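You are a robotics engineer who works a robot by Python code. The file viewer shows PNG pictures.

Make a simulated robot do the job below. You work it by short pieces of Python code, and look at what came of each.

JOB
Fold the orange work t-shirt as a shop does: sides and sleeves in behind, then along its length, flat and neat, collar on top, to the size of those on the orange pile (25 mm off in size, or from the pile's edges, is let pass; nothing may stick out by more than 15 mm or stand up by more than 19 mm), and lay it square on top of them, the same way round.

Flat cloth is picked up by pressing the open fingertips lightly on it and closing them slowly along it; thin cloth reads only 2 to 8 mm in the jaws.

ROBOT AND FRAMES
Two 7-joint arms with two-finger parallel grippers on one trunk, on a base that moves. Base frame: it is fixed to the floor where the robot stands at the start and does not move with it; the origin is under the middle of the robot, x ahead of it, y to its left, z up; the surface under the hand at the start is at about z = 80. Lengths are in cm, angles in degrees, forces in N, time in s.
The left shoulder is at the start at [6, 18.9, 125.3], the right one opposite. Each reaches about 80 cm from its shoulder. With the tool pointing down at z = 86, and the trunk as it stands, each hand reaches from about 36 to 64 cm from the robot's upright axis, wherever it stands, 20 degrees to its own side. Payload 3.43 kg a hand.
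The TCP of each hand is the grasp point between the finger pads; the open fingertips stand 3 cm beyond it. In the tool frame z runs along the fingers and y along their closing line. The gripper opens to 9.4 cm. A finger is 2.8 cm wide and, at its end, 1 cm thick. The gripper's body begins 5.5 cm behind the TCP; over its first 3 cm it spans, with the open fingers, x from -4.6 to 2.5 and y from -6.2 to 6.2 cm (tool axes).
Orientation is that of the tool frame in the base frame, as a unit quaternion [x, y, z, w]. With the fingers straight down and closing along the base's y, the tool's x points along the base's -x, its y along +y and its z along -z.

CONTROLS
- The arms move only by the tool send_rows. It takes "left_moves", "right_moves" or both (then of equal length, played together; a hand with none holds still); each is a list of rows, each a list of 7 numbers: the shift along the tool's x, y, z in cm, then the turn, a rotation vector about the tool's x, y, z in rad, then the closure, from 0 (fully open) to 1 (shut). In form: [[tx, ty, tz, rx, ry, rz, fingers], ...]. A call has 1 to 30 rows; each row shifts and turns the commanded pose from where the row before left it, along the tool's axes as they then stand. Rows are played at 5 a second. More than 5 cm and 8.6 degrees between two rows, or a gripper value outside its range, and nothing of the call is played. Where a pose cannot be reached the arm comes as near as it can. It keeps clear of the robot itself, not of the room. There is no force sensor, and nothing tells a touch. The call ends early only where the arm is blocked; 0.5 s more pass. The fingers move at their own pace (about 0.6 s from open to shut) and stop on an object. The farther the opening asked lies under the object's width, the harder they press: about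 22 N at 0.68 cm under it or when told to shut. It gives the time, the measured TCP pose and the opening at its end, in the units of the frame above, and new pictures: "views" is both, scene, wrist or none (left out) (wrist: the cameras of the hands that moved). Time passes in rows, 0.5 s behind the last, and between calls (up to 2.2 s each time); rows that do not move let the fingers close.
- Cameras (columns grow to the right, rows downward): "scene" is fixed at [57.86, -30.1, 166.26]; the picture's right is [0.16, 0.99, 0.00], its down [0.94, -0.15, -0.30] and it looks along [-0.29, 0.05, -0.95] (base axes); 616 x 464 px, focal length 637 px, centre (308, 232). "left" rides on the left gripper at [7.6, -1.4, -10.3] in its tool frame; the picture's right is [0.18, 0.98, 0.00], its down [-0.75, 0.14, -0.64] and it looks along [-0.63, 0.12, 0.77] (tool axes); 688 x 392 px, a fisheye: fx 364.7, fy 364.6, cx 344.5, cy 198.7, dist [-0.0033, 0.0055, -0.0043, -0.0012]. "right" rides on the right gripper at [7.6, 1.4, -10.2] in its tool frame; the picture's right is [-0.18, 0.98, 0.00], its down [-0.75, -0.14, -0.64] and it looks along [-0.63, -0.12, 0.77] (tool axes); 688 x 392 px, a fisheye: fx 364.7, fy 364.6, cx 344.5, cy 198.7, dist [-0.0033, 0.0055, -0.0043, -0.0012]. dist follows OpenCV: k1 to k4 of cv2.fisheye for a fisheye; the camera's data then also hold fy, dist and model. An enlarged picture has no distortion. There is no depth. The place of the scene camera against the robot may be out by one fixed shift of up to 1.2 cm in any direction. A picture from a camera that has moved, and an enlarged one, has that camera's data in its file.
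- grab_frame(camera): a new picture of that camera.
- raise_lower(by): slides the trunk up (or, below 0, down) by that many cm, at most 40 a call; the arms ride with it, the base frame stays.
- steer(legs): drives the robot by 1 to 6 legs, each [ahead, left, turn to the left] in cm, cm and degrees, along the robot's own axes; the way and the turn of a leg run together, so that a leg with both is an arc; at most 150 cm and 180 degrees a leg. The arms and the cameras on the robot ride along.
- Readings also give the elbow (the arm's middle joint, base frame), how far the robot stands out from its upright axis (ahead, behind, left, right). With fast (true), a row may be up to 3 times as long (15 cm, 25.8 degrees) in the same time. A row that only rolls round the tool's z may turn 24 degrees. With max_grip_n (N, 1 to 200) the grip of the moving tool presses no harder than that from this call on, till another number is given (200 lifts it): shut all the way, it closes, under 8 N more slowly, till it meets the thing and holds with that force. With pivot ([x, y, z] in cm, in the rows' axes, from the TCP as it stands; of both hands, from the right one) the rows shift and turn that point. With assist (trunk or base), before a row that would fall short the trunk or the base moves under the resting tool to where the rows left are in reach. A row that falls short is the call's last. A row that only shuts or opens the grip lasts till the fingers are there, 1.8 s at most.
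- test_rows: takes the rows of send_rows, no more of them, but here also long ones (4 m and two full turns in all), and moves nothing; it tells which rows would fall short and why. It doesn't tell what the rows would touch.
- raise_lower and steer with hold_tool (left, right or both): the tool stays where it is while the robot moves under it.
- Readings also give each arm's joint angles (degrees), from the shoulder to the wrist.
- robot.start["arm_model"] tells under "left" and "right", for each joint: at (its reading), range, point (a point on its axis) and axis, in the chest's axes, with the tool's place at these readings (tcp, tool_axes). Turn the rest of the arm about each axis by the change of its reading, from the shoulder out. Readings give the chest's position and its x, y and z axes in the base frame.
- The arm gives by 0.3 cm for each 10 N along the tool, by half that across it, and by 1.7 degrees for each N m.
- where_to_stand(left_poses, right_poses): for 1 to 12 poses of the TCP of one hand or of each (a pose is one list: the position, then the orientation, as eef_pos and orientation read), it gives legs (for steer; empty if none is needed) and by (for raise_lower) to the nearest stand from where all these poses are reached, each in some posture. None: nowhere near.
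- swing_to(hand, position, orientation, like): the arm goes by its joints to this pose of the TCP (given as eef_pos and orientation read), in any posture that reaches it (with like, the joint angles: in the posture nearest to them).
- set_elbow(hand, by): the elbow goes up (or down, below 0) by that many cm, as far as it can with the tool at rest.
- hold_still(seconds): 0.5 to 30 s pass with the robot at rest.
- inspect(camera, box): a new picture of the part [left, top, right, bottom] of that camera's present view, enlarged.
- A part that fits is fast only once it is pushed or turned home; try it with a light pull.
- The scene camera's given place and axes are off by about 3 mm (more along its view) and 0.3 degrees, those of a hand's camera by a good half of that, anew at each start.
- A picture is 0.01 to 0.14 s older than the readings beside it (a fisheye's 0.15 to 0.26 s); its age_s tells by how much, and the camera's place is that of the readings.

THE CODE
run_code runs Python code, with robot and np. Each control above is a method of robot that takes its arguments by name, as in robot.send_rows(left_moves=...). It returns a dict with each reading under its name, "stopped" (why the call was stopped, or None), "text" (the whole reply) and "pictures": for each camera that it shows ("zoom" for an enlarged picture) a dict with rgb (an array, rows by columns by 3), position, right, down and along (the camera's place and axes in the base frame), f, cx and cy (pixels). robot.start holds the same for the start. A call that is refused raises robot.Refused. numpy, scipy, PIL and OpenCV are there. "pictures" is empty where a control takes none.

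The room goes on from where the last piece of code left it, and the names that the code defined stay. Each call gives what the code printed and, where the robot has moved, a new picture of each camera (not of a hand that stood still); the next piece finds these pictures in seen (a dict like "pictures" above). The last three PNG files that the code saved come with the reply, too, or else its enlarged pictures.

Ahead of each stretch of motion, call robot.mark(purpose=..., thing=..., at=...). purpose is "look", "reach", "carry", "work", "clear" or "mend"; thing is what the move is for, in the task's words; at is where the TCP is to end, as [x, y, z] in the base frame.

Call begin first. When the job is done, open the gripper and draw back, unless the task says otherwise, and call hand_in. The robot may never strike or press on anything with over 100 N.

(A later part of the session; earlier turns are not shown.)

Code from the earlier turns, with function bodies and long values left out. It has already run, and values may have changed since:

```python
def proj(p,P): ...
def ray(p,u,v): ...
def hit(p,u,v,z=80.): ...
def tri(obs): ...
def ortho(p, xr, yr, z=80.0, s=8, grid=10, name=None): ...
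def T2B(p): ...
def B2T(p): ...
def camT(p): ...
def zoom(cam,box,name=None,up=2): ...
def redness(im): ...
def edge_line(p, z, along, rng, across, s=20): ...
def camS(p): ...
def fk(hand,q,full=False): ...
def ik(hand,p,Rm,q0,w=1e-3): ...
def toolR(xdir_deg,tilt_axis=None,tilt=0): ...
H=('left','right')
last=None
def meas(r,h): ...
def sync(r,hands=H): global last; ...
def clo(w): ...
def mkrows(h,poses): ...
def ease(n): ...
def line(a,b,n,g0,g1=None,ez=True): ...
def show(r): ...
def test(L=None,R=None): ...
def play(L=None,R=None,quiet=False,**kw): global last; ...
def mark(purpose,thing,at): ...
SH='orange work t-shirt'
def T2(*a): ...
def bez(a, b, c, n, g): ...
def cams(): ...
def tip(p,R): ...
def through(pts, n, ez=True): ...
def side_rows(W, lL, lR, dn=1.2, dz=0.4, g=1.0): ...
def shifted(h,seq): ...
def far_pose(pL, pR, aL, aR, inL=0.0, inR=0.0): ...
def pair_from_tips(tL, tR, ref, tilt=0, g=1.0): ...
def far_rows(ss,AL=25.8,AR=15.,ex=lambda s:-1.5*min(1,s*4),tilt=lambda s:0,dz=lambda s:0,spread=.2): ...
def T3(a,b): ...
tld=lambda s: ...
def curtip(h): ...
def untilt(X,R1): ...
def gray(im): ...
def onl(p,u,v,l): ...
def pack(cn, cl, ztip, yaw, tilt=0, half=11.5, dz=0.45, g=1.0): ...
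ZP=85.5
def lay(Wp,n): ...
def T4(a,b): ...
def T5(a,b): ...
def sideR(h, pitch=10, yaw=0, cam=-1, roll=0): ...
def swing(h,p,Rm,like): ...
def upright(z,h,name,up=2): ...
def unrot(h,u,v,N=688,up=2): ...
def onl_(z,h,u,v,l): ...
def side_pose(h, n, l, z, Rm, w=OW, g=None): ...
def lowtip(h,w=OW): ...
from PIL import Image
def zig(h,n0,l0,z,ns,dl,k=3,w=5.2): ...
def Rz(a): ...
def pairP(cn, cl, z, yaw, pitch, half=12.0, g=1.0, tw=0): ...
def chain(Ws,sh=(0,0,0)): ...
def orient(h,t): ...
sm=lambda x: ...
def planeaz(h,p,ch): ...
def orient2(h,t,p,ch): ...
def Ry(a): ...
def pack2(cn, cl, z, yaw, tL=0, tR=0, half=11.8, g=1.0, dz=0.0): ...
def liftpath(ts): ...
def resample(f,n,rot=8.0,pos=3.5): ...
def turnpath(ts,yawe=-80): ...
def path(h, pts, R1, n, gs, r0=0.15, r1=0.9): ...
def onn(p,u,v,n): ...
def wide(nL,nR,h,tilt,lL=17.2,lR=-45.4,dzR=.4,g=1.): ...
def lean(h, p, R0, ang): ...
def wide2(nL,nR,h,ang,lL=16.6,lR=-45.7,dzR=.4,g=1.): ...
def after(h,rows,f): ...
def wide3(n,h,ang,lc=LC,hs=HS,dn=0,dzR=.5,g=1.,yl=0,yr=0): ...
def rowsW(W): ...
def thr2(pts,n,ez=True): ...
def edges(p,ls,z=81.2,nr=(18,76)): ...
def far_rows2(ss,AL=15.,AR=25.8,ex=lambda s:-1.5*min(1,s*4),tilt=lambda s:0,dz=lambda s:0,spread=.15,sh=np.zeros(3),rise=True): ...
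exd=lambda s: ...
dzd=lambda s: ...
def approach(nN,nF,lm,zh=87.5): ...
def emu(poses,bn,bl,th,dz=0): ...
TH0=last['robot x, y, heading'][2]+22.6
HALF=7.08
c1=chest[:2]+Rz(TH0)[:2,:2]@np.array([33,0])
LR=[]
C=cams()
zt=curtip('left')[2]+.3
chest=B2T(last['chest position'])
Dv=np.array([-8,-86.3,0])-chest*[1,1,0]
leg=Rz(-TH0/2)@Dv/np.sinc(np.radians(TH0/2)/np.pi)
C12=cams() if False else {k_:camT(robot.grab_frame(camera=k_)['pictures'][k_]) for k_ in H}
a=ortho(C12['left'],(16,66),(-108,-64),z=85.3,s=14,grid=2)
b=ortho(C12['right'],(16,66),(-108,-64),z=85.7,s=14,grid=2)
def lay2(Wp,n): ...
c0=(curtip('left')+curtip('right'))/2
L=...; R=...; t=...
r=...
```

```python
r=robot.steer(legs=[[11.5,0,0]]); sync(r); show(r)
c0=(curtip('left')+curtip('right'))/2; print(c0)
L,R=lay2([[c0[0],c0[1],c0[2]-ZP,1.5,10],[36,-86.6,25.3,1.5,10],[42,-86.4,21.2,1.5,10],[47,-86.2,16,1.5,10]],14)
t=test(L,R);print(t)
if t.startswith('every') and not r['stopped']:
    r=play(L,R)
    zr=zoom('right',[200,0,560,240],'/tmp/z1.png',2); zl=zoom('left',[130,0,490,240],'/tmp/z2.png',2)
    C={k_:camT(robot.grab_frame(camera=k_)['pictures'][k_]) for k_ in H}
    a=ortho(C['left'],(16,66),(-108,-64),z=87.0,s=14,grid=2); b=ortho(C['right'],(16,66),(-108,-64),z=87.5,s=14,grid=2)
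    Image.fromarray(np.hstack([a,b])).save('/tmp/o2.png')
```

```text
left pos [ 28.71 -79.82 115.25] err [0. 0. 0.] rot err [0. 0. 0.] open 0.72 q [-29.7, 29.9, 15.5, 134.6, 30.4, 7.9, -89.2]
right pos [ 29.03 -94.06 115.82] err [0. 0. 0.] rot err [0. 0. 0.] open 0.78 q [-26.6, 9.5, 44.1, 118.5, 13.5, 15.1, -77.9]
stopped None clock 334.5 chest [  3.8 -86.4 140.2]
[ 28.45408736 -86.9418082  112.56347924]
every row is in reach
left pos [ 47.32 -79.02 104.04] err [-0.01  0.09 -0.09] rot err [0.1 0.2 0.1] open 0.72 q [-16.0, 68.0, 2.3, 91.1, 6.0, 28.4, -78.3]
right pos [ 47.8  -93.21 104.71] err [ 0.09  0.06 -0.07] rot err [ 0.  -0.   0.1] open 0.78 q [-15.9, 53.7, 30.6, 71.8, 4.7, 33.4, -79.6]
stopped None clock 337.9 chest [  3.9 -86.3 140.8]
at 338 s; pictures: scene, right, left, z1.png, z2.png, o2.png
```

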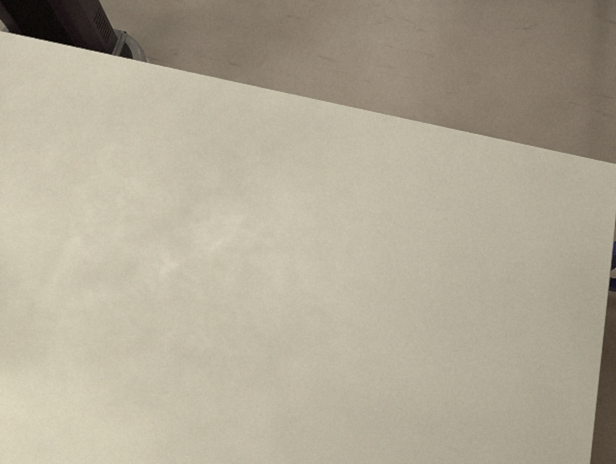

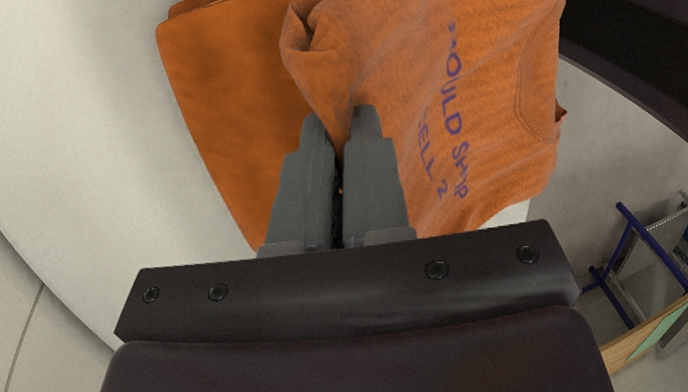

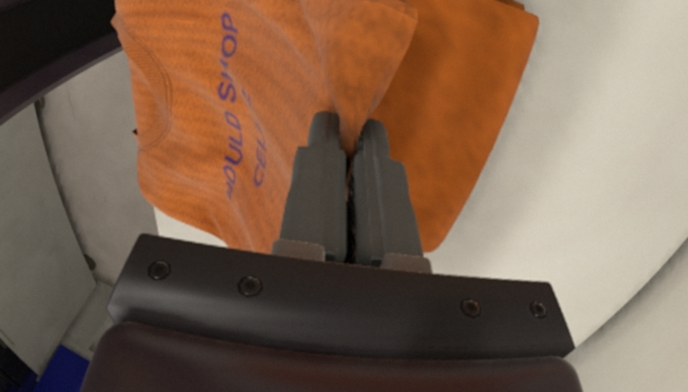

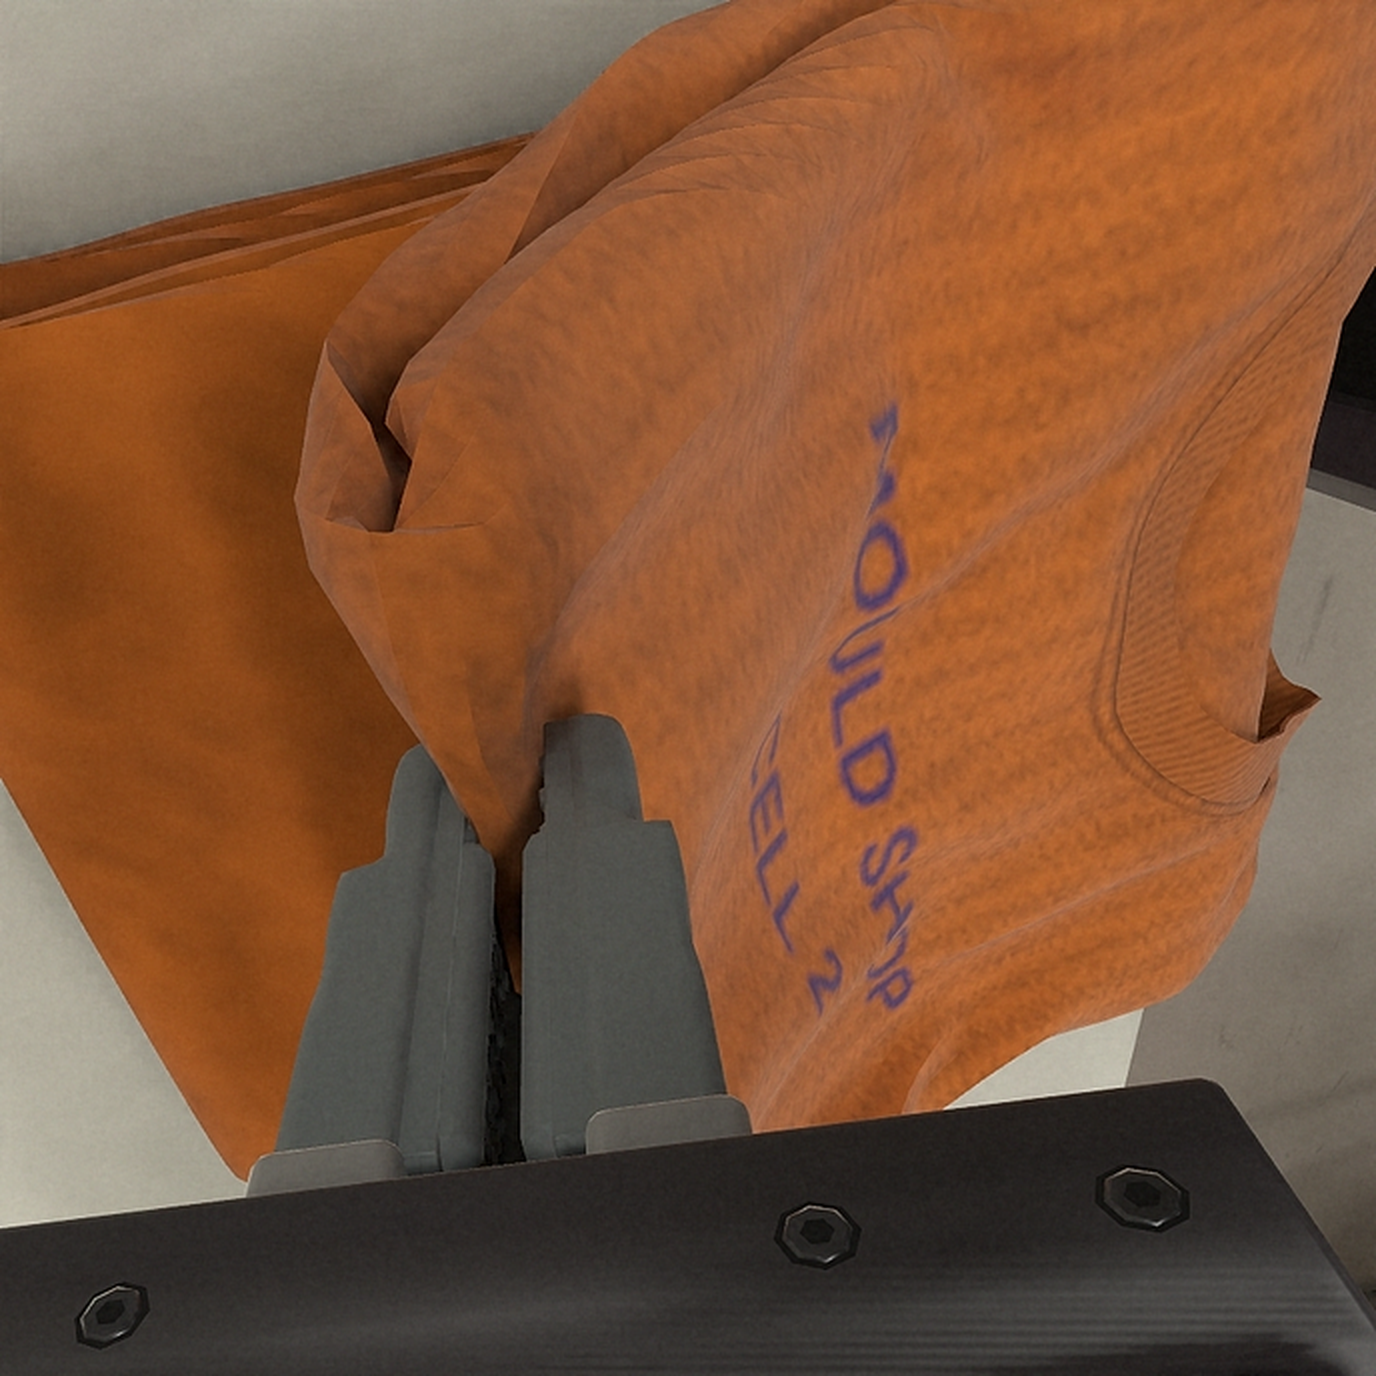

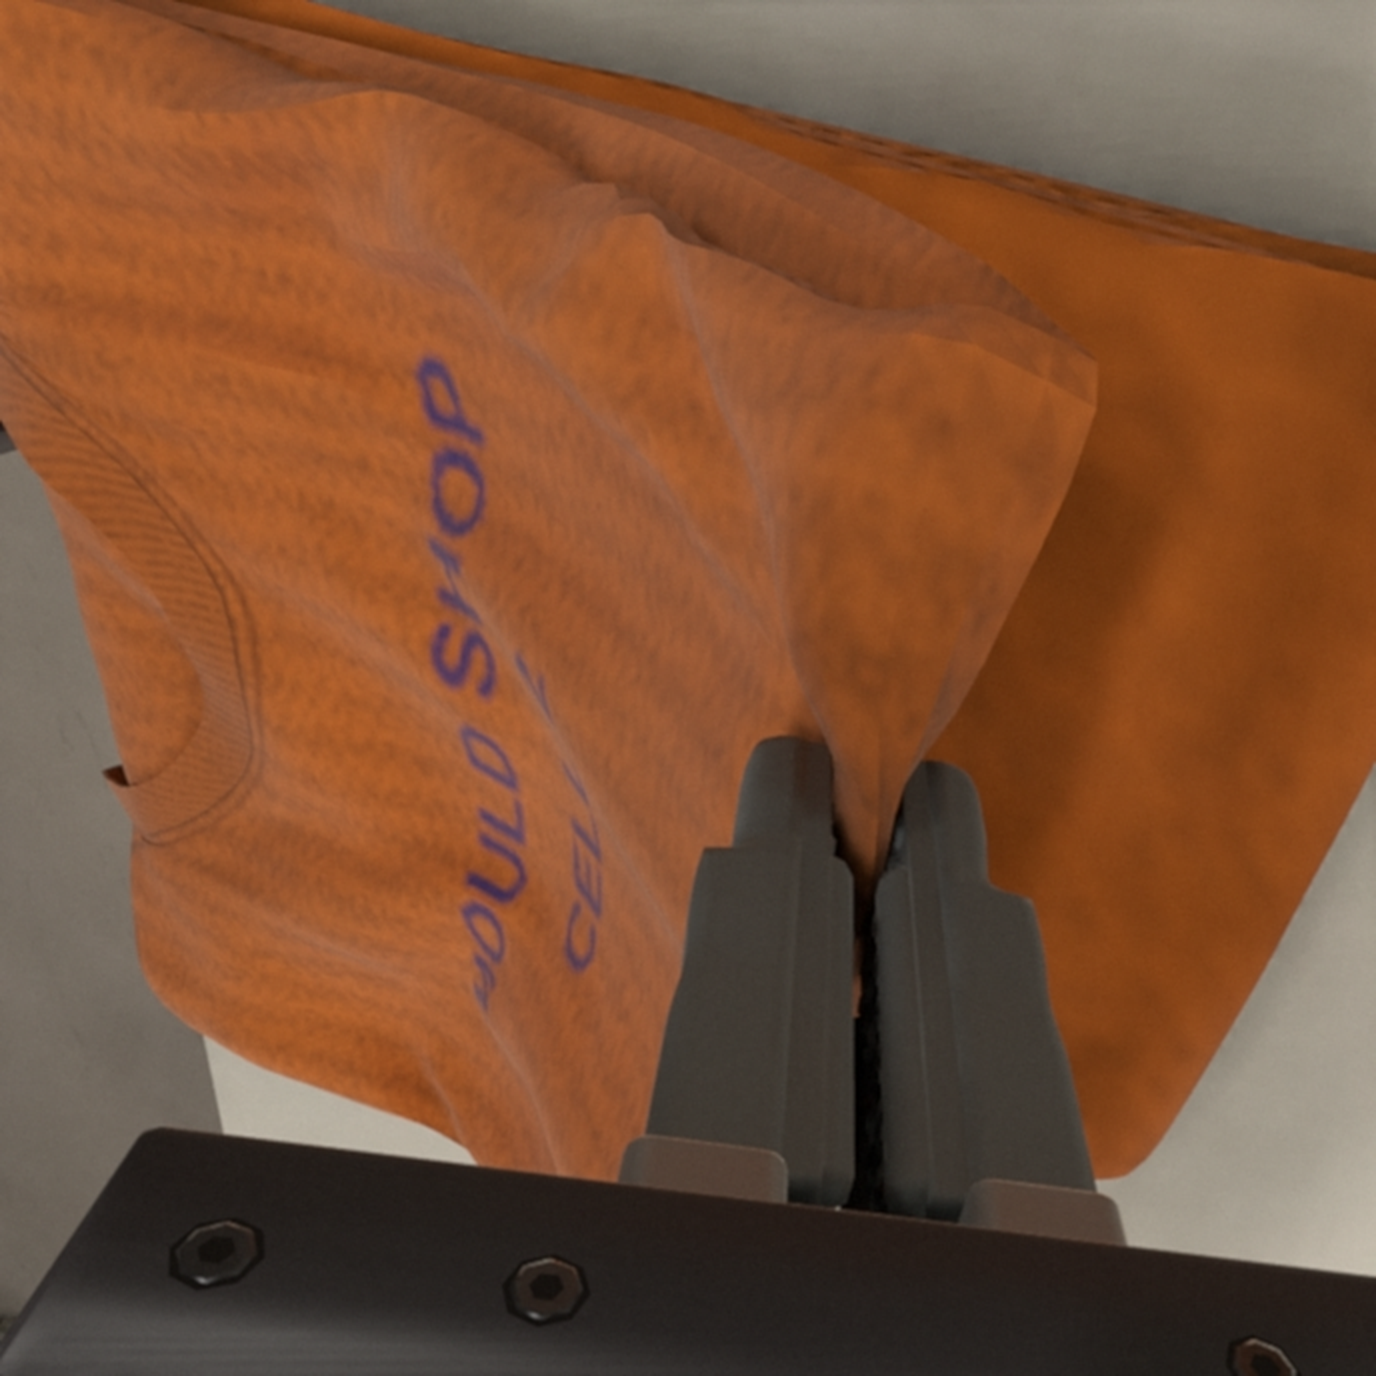

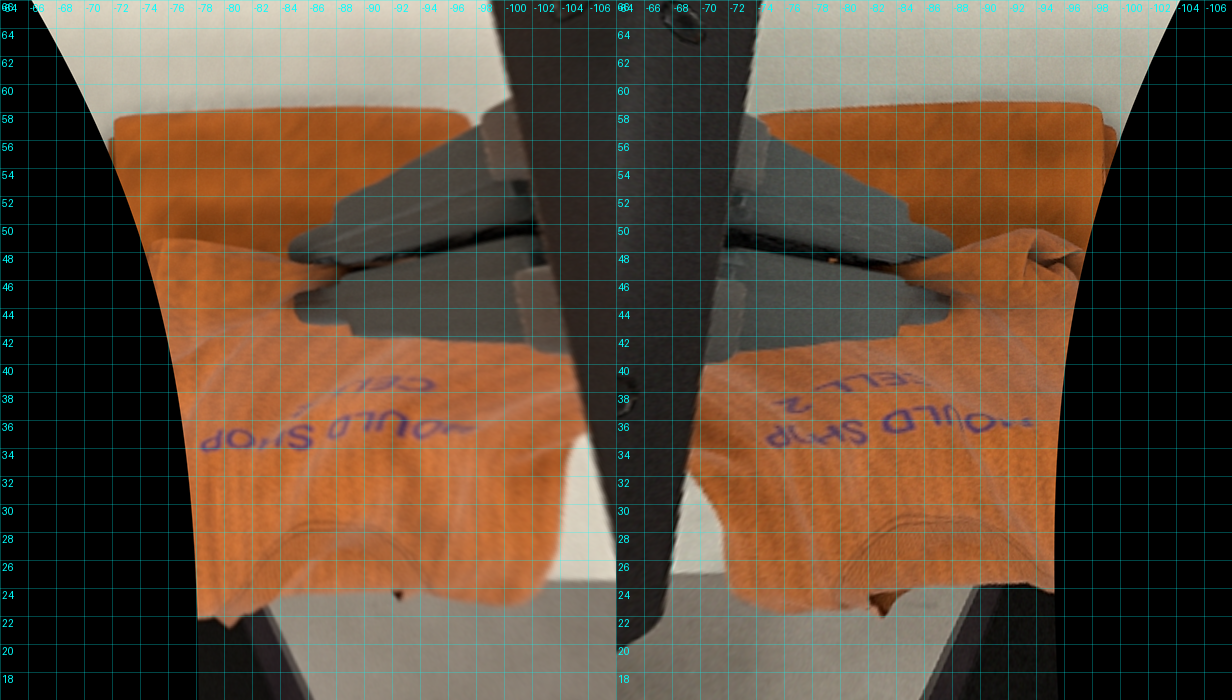

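```python
c0=(curtip('left')+curtip('right'))/2
for te in (24,20,16,12,8):
    L,R=lay2([[c0[0],c0[1],c0[2]-ZP,1.5,10],[51.6,-85.8,11,1.6,10+(te-10)*.3],[55.0,-85.5,6,1.8,10+(te-10)*.7],[56.5,-85.45,2.9,1.8,te]],13)
    t=test(L,R);print(te,t[:200])
    if t.startswith('every'): break
if t.startswith('every'):
    r=play(L,R)
    zr=zoom('right',[200,0,688,300],'/tmp/z1.png',2); zl=zoom('left',[0,0,488,300],'/tmp/z2.png',2)
```

```text
24 left hand would fall short: row 8, 9, 10, 11, 12, 13 (row 8: joint 6 at its end (1 is at the shoulder); short by 0.9 cm and 1.0 degrees; no clear posture reaches the last pose from here; it does with 
20 left hand would fall short: row 9, 10, 11, 12, 13 (row 9: joint 6 at its end (1 is at the shoulder); short by 1.3 cm and 1.0 degrees; no clear posture reaches the last pose from here; it does with the
16 left hand would fall short: row 10, 11, 12, 13 (row 10: joint 6 at its end (1 is at the shoulder); short by 1.2 cm and 1.0 degrees; no clear posture reaches the last pose from here; it does with the b
12 left hand would fall short: row 11, 12, 13 (row 11: joint 6 at its end (1 is at the shoulder); short by 0.5 cm and 0.0 degrees; the last pose is in reach with the trunk moved by -15.0 cm; with assist 
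8 every row is in reach
left pos [ 56.66 -78.33  90.95] err [-0.03  0.03 -0.1 ] rot err [ 0.  -0.1 -0.1] open 0.75 q [-12.6, 109.1, -4.8, 31.4, 2.4, 51.9, -77.6]
right pos [ 57.05 -92.46  91.76] err [-0.08  0.05  0.06] rot err [0.  0.1 0.1] open 0.81 q [-14.0, 110.3, -6.5, 29.2, 2.1, 54.7, -78.9]
stopped None clock 341.9 chest [  3.9 -86.3 140.8]
at 342 s; pictures: scene, right, left, z1.png, z2.png
```

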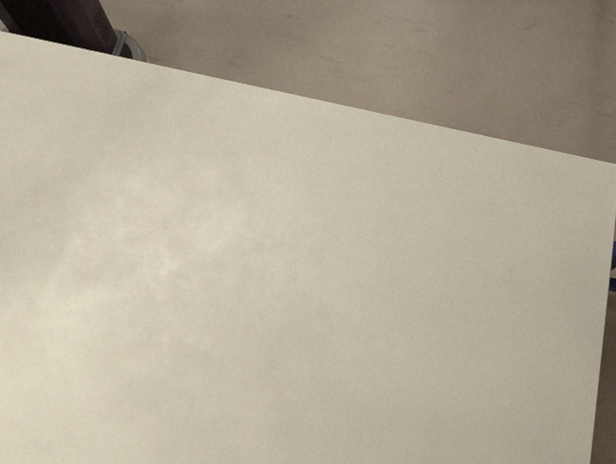

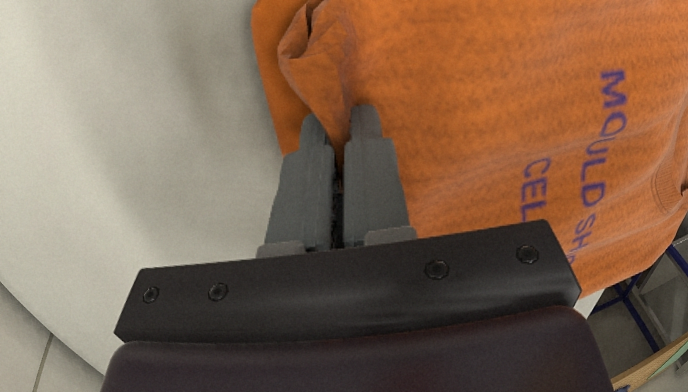

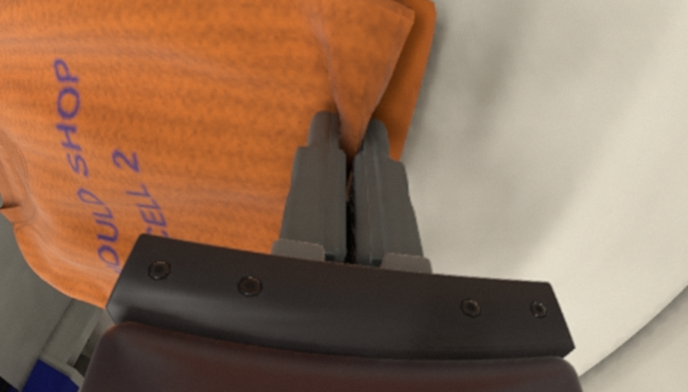

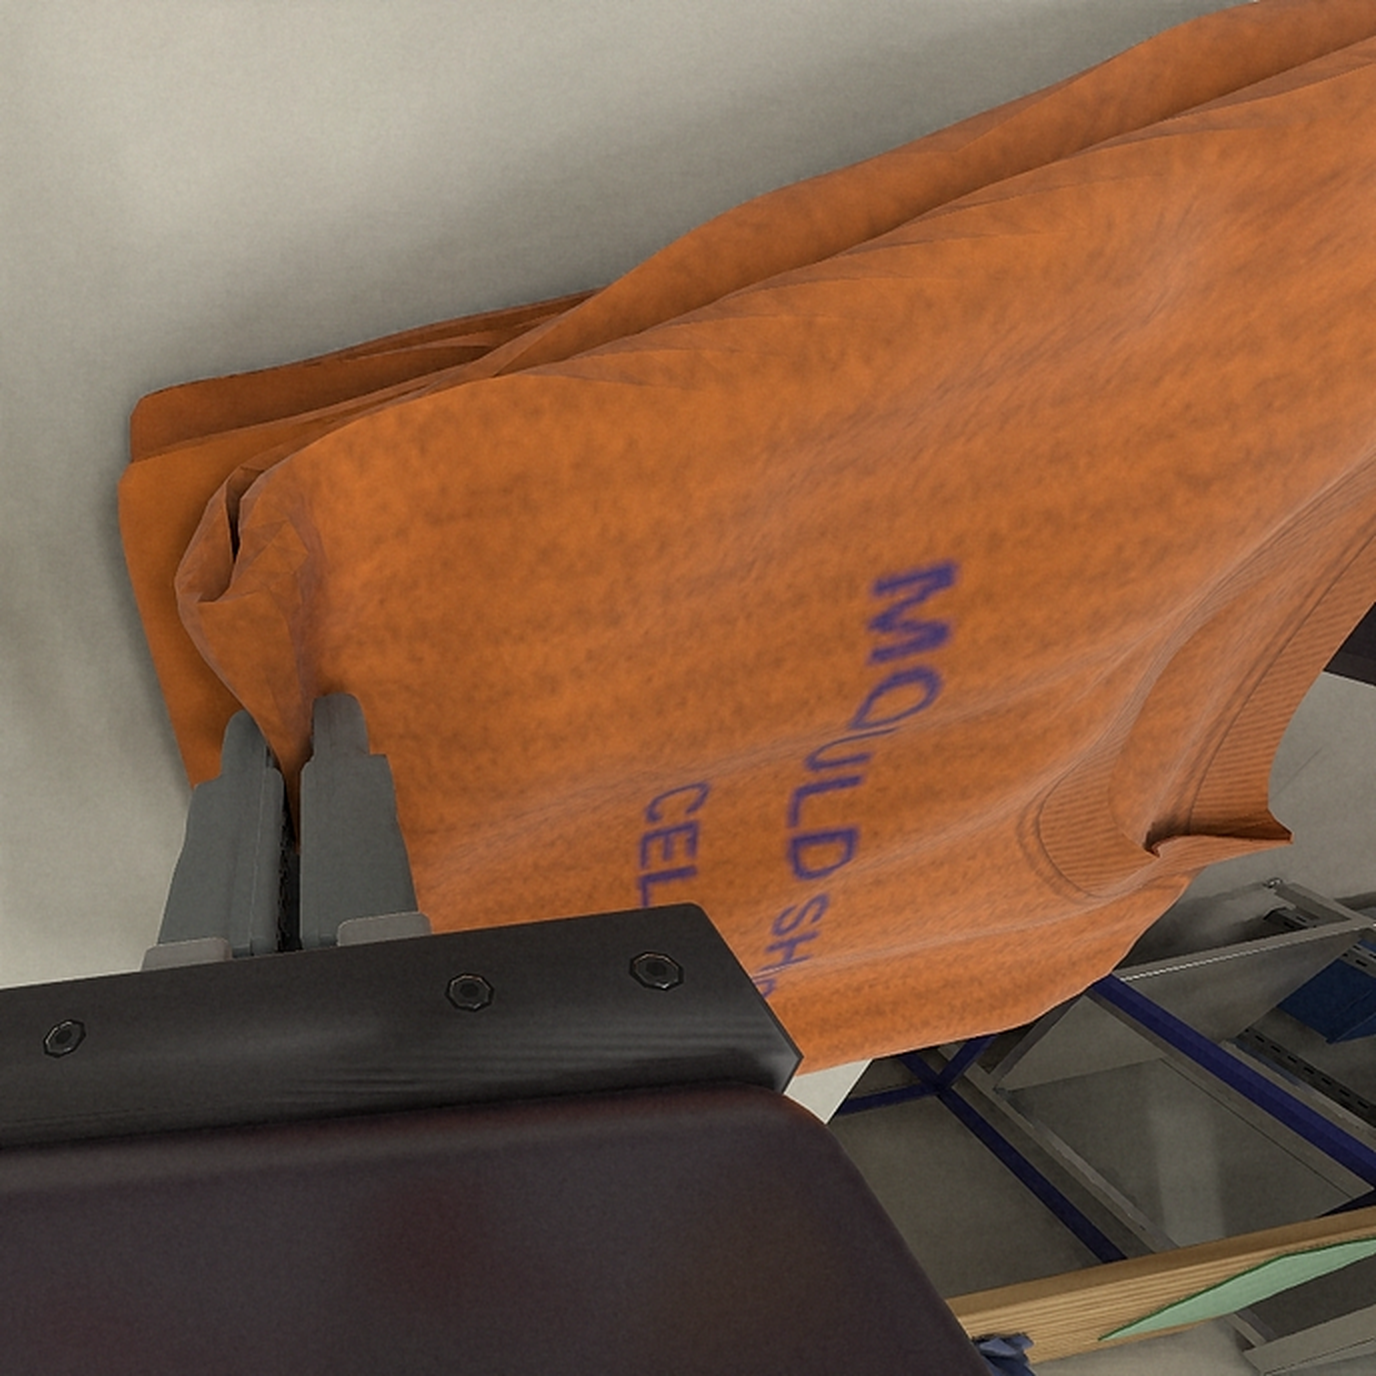

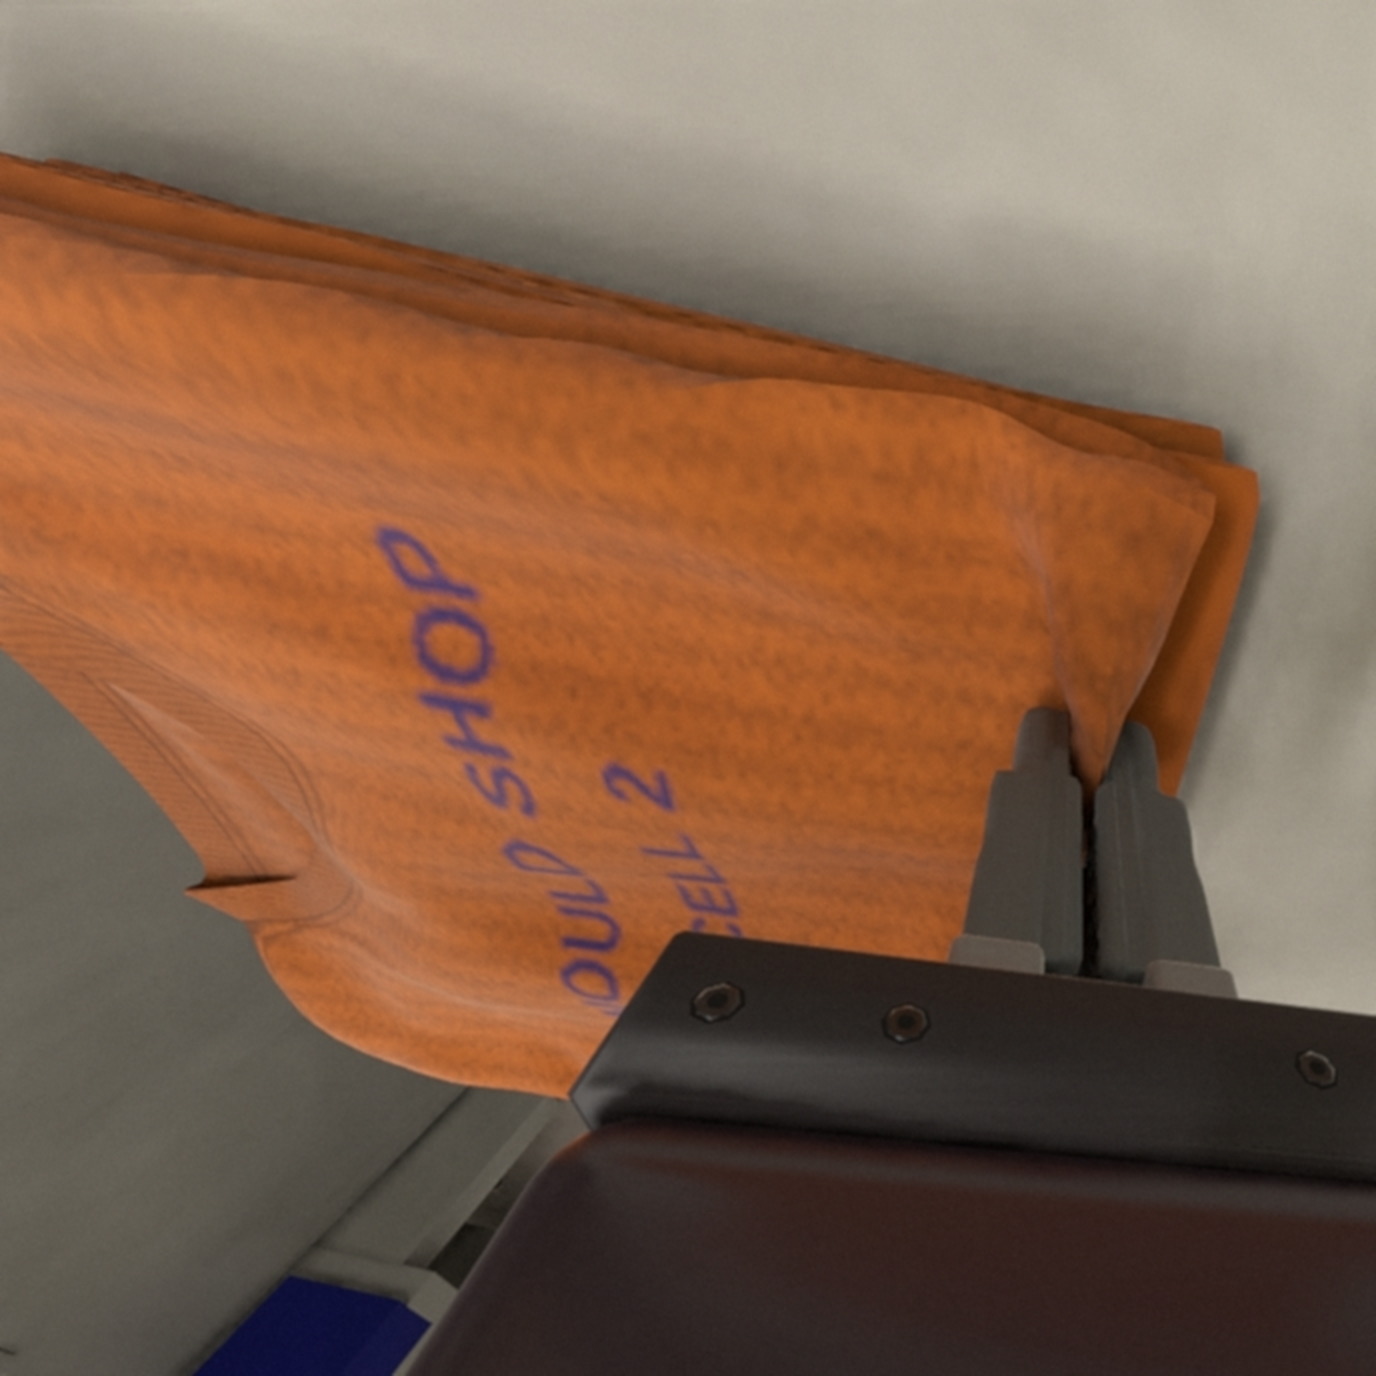

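```python
zr2=zoom('right',[430,0,688,258],'/tmp/z1.png',2); zl2=zoom('left',[0,0,258,258],'/tmp/z2.png',2)
a=ortho(zl,(16,66),(-108,-64),z=87.6,s=14,grid=2); b=ortho(zr,(16,66),(-108,-64),z=88.1,s=14,grid=2)
Image.fromarray(np.hstack([a,b])).save('/tmp/o2.png')
for nm,ul,ur in (('C of CELL',(735,925),(680,797)),('D centre',(530,862),(820,858)),('S',(510,790),(803,915)),('H',(477,735),(792,955)),('O',(590,980),(900,700))):
    print(nm,tri([(zl,ul[0]/2,ul[1]/2),(zr,ur[0]/2,ur[1]/2)]))
print(zl['position'],zr['position'])
```

```text
C of CELL (array([ 46.21741024, -88.10284576,  87.74187013]), [array([-5.9,  1.4]), array([-6.9, -0.9])])
D centre (array([ 41.71044439, -85.57056694,  89.10372027]), [array([-0.,  0.]), array([-0.1, -0. ])])
S (array([ 41.63233613, -83.17551446,  89.04429897]), [array([-5.5,  1.2]), array([-4.2, -1.4])])
H (array([ 41.56068083, -81.42211044,  89.22996797]), [array([-6.5,  1.1]), array([-4.3, -1.5])])
O (array([ 41.88704694, -90.87848524,  89.1886046 ]), [array([-2.6,  1. ]), array([-3.9, -0.6])])
[ 56.43934112 -70.68880303 101.25      ] [  57.30297692 -100.138335    102.03      ]
at 342 s; pictures: z1.png, z2.png, o2.png
```

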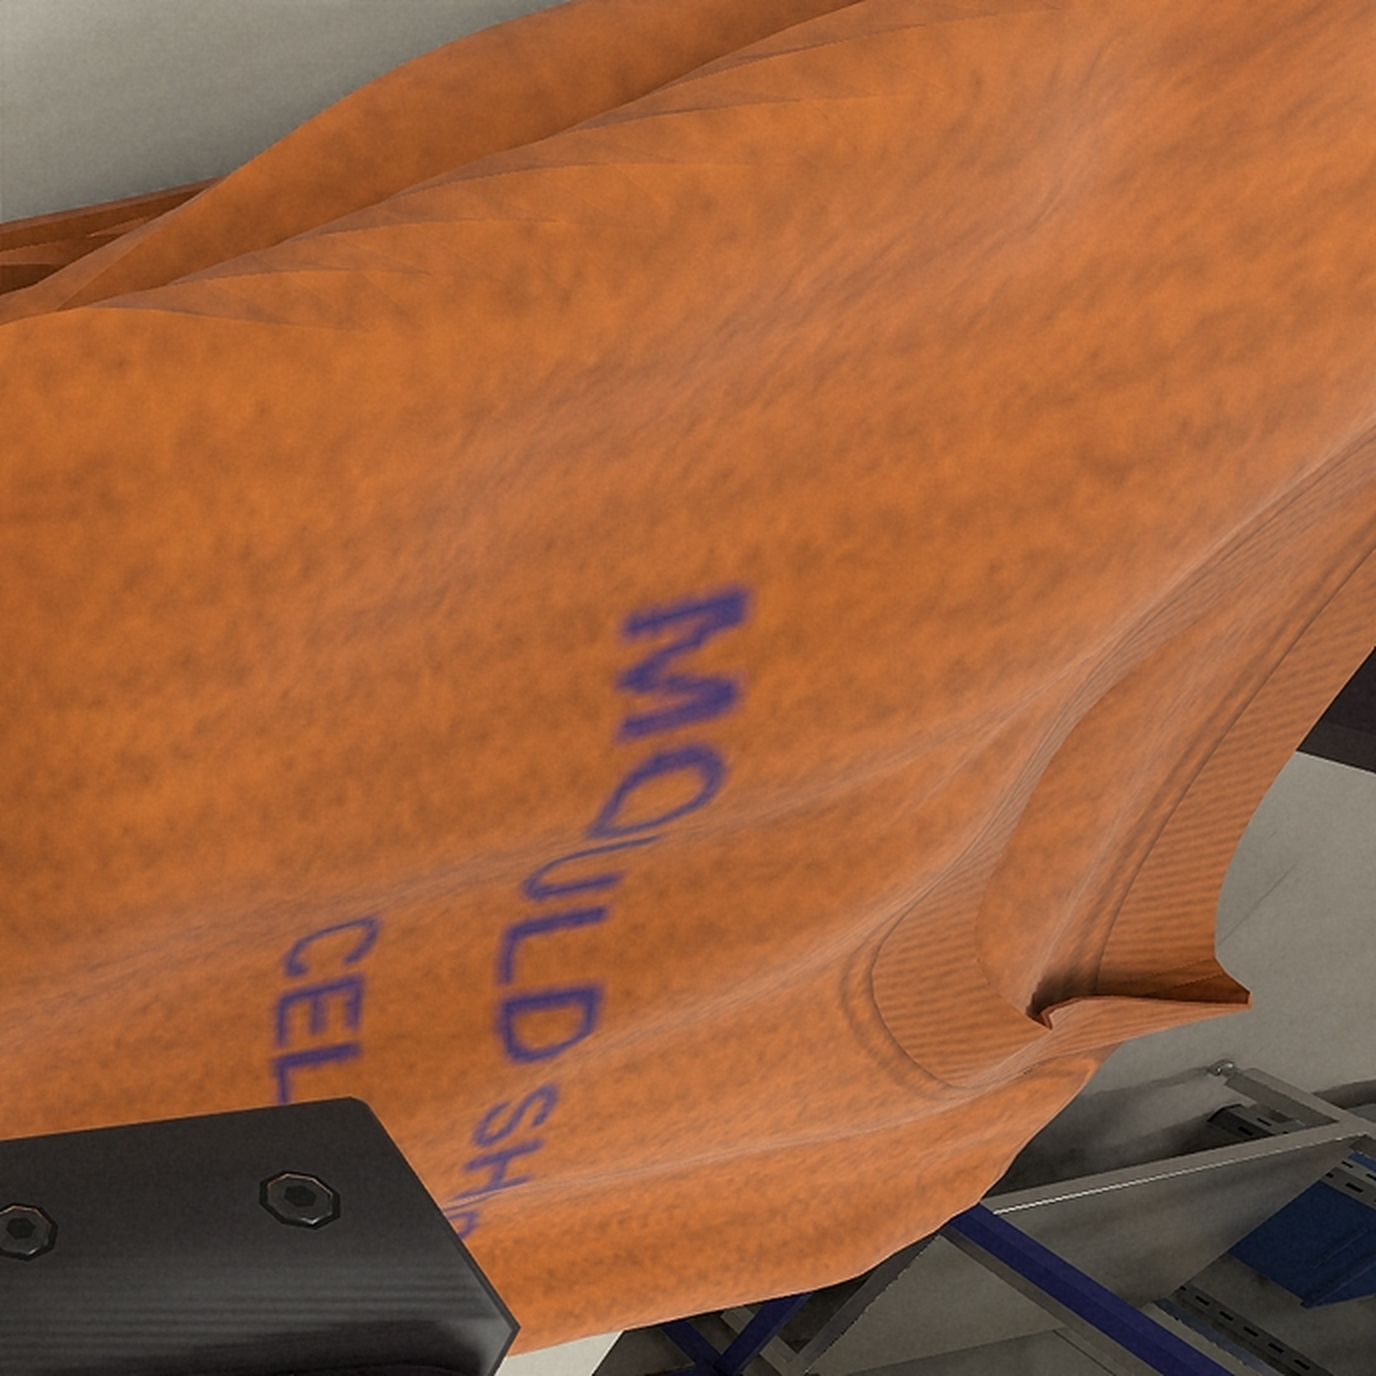

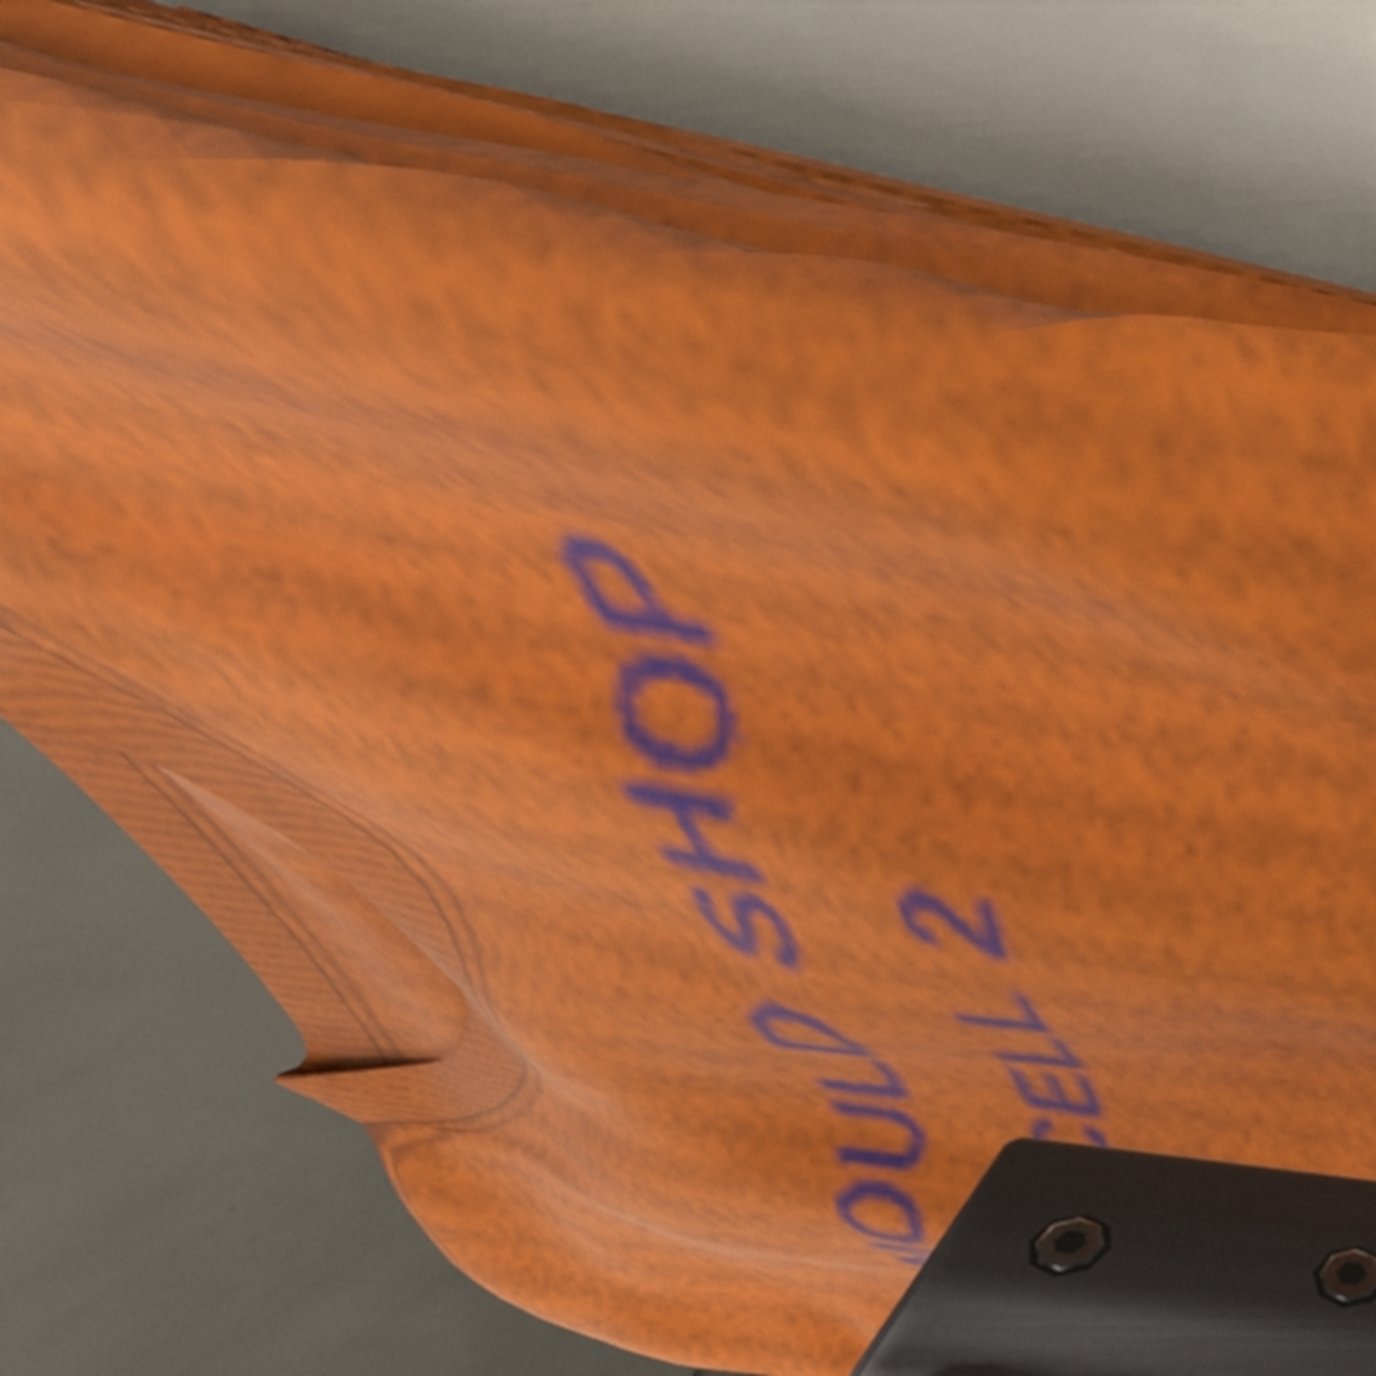

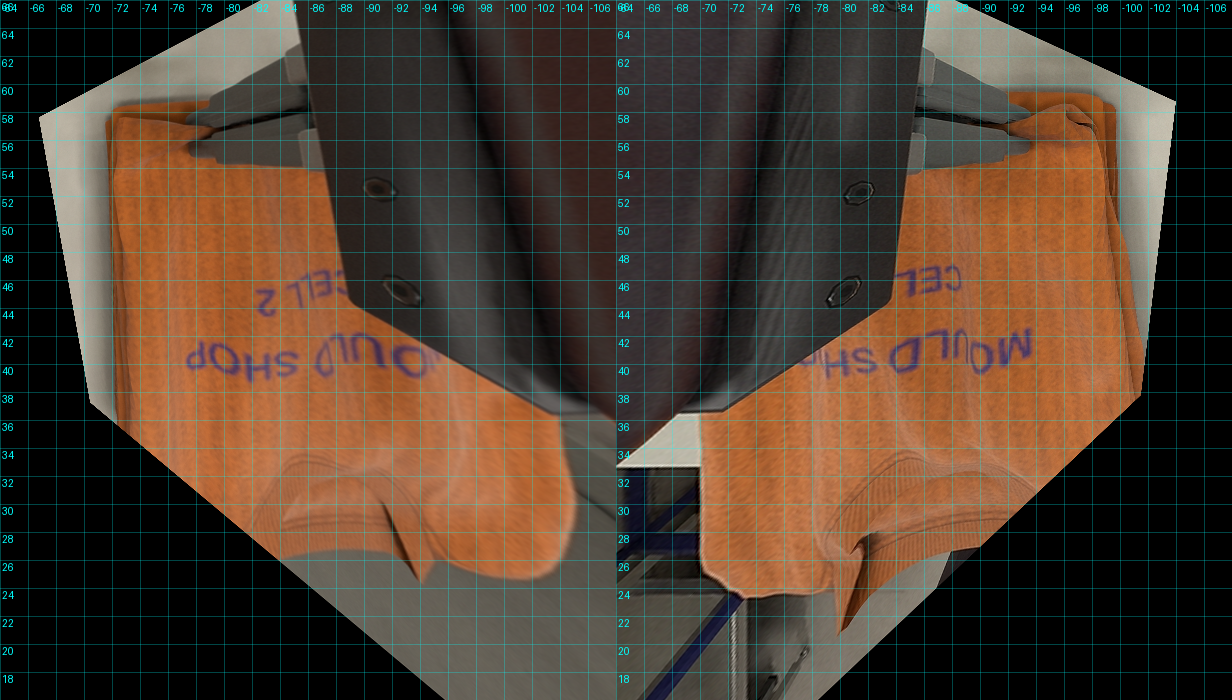

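```python
def rel2(h,side):
    t0=curtip(h); out=[]
    seq=[(.35,0,0,1.6,6),(.8,0,0,2.5,3.5),(1.3,0,0,3.4,1),(2.0,0,.05,4.3,-2),(2.8,0,.25,4.8,-4),(3.5,0,.7,5.2,-6),(3.9,0,1.8,5.2,-7),(3.6,.4,3.8,5.2,-6),(2.1,1.5,6.8,5.2,-4),(-.5,3,10.2,5.2,-2),(-3.6,4.8,13.5,5.2,0),(-6.9,6.4,16.5,5.2,0),(-10,7.7,19,5.2,0),(-12.5,8.6,20.7,5.2,0),(-13.8,9,21.5,5.2,0)]
    for dn,dl,dz,w,tl_ in seq:
        Rm=Rz(1.8)@toolR(90 if h=='left' else 270,(0,1,0),tl_)
        out.append((*tip(t0+[dn,side*dl,dz],Rm),clo(w)))
    return out
L,R=rel2('left',1),rel2('right',-1)
t=test(L,R);print(t)
if t.startswith('every'):
    mark('clear',SH,R[-1][0])
    r=play(L,R)
    zr=zoom('right',[120,0,560,260],'/tmp/z1.png',2); zl=zoom('left',[130,0,570,260],'/tmp/z2.png',2)
    a=ortho(zl,(16,66),(-108,-64),z=88.0,s=14,grid=2); b=ortho(zr,(16,66),(-108,-64),z=88.5,s=14,grid=2)
    Image.fromarray(np.hstack([a,b])).save('/tmp/o2.png')
```

```text
every row is in reach
left pos [ 42.52 -69.3  112.54] err [ 0.04  0.07 -0.03] rot err [-0.1 -0.1 -0.1] open 5.25 q [-3.6, 34.3, 25.0, 109.9, 0.1, 10.6, -85.1]
right pos [  43.03 -101.48  113.2 ] err [ 0.11  0.04 -0.03] rot err [ 0.3 -0.2  0.2] open 5.22 q [-5.9, 33.1, 25.3, 109.1, 1.1, 12.2, -86.9]
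stopped None clock 345.4 chest [  3.8 -86.3 140.8]
at 345 s; pictures: scene, right, left, z1.png, z2.png, o2.png
```

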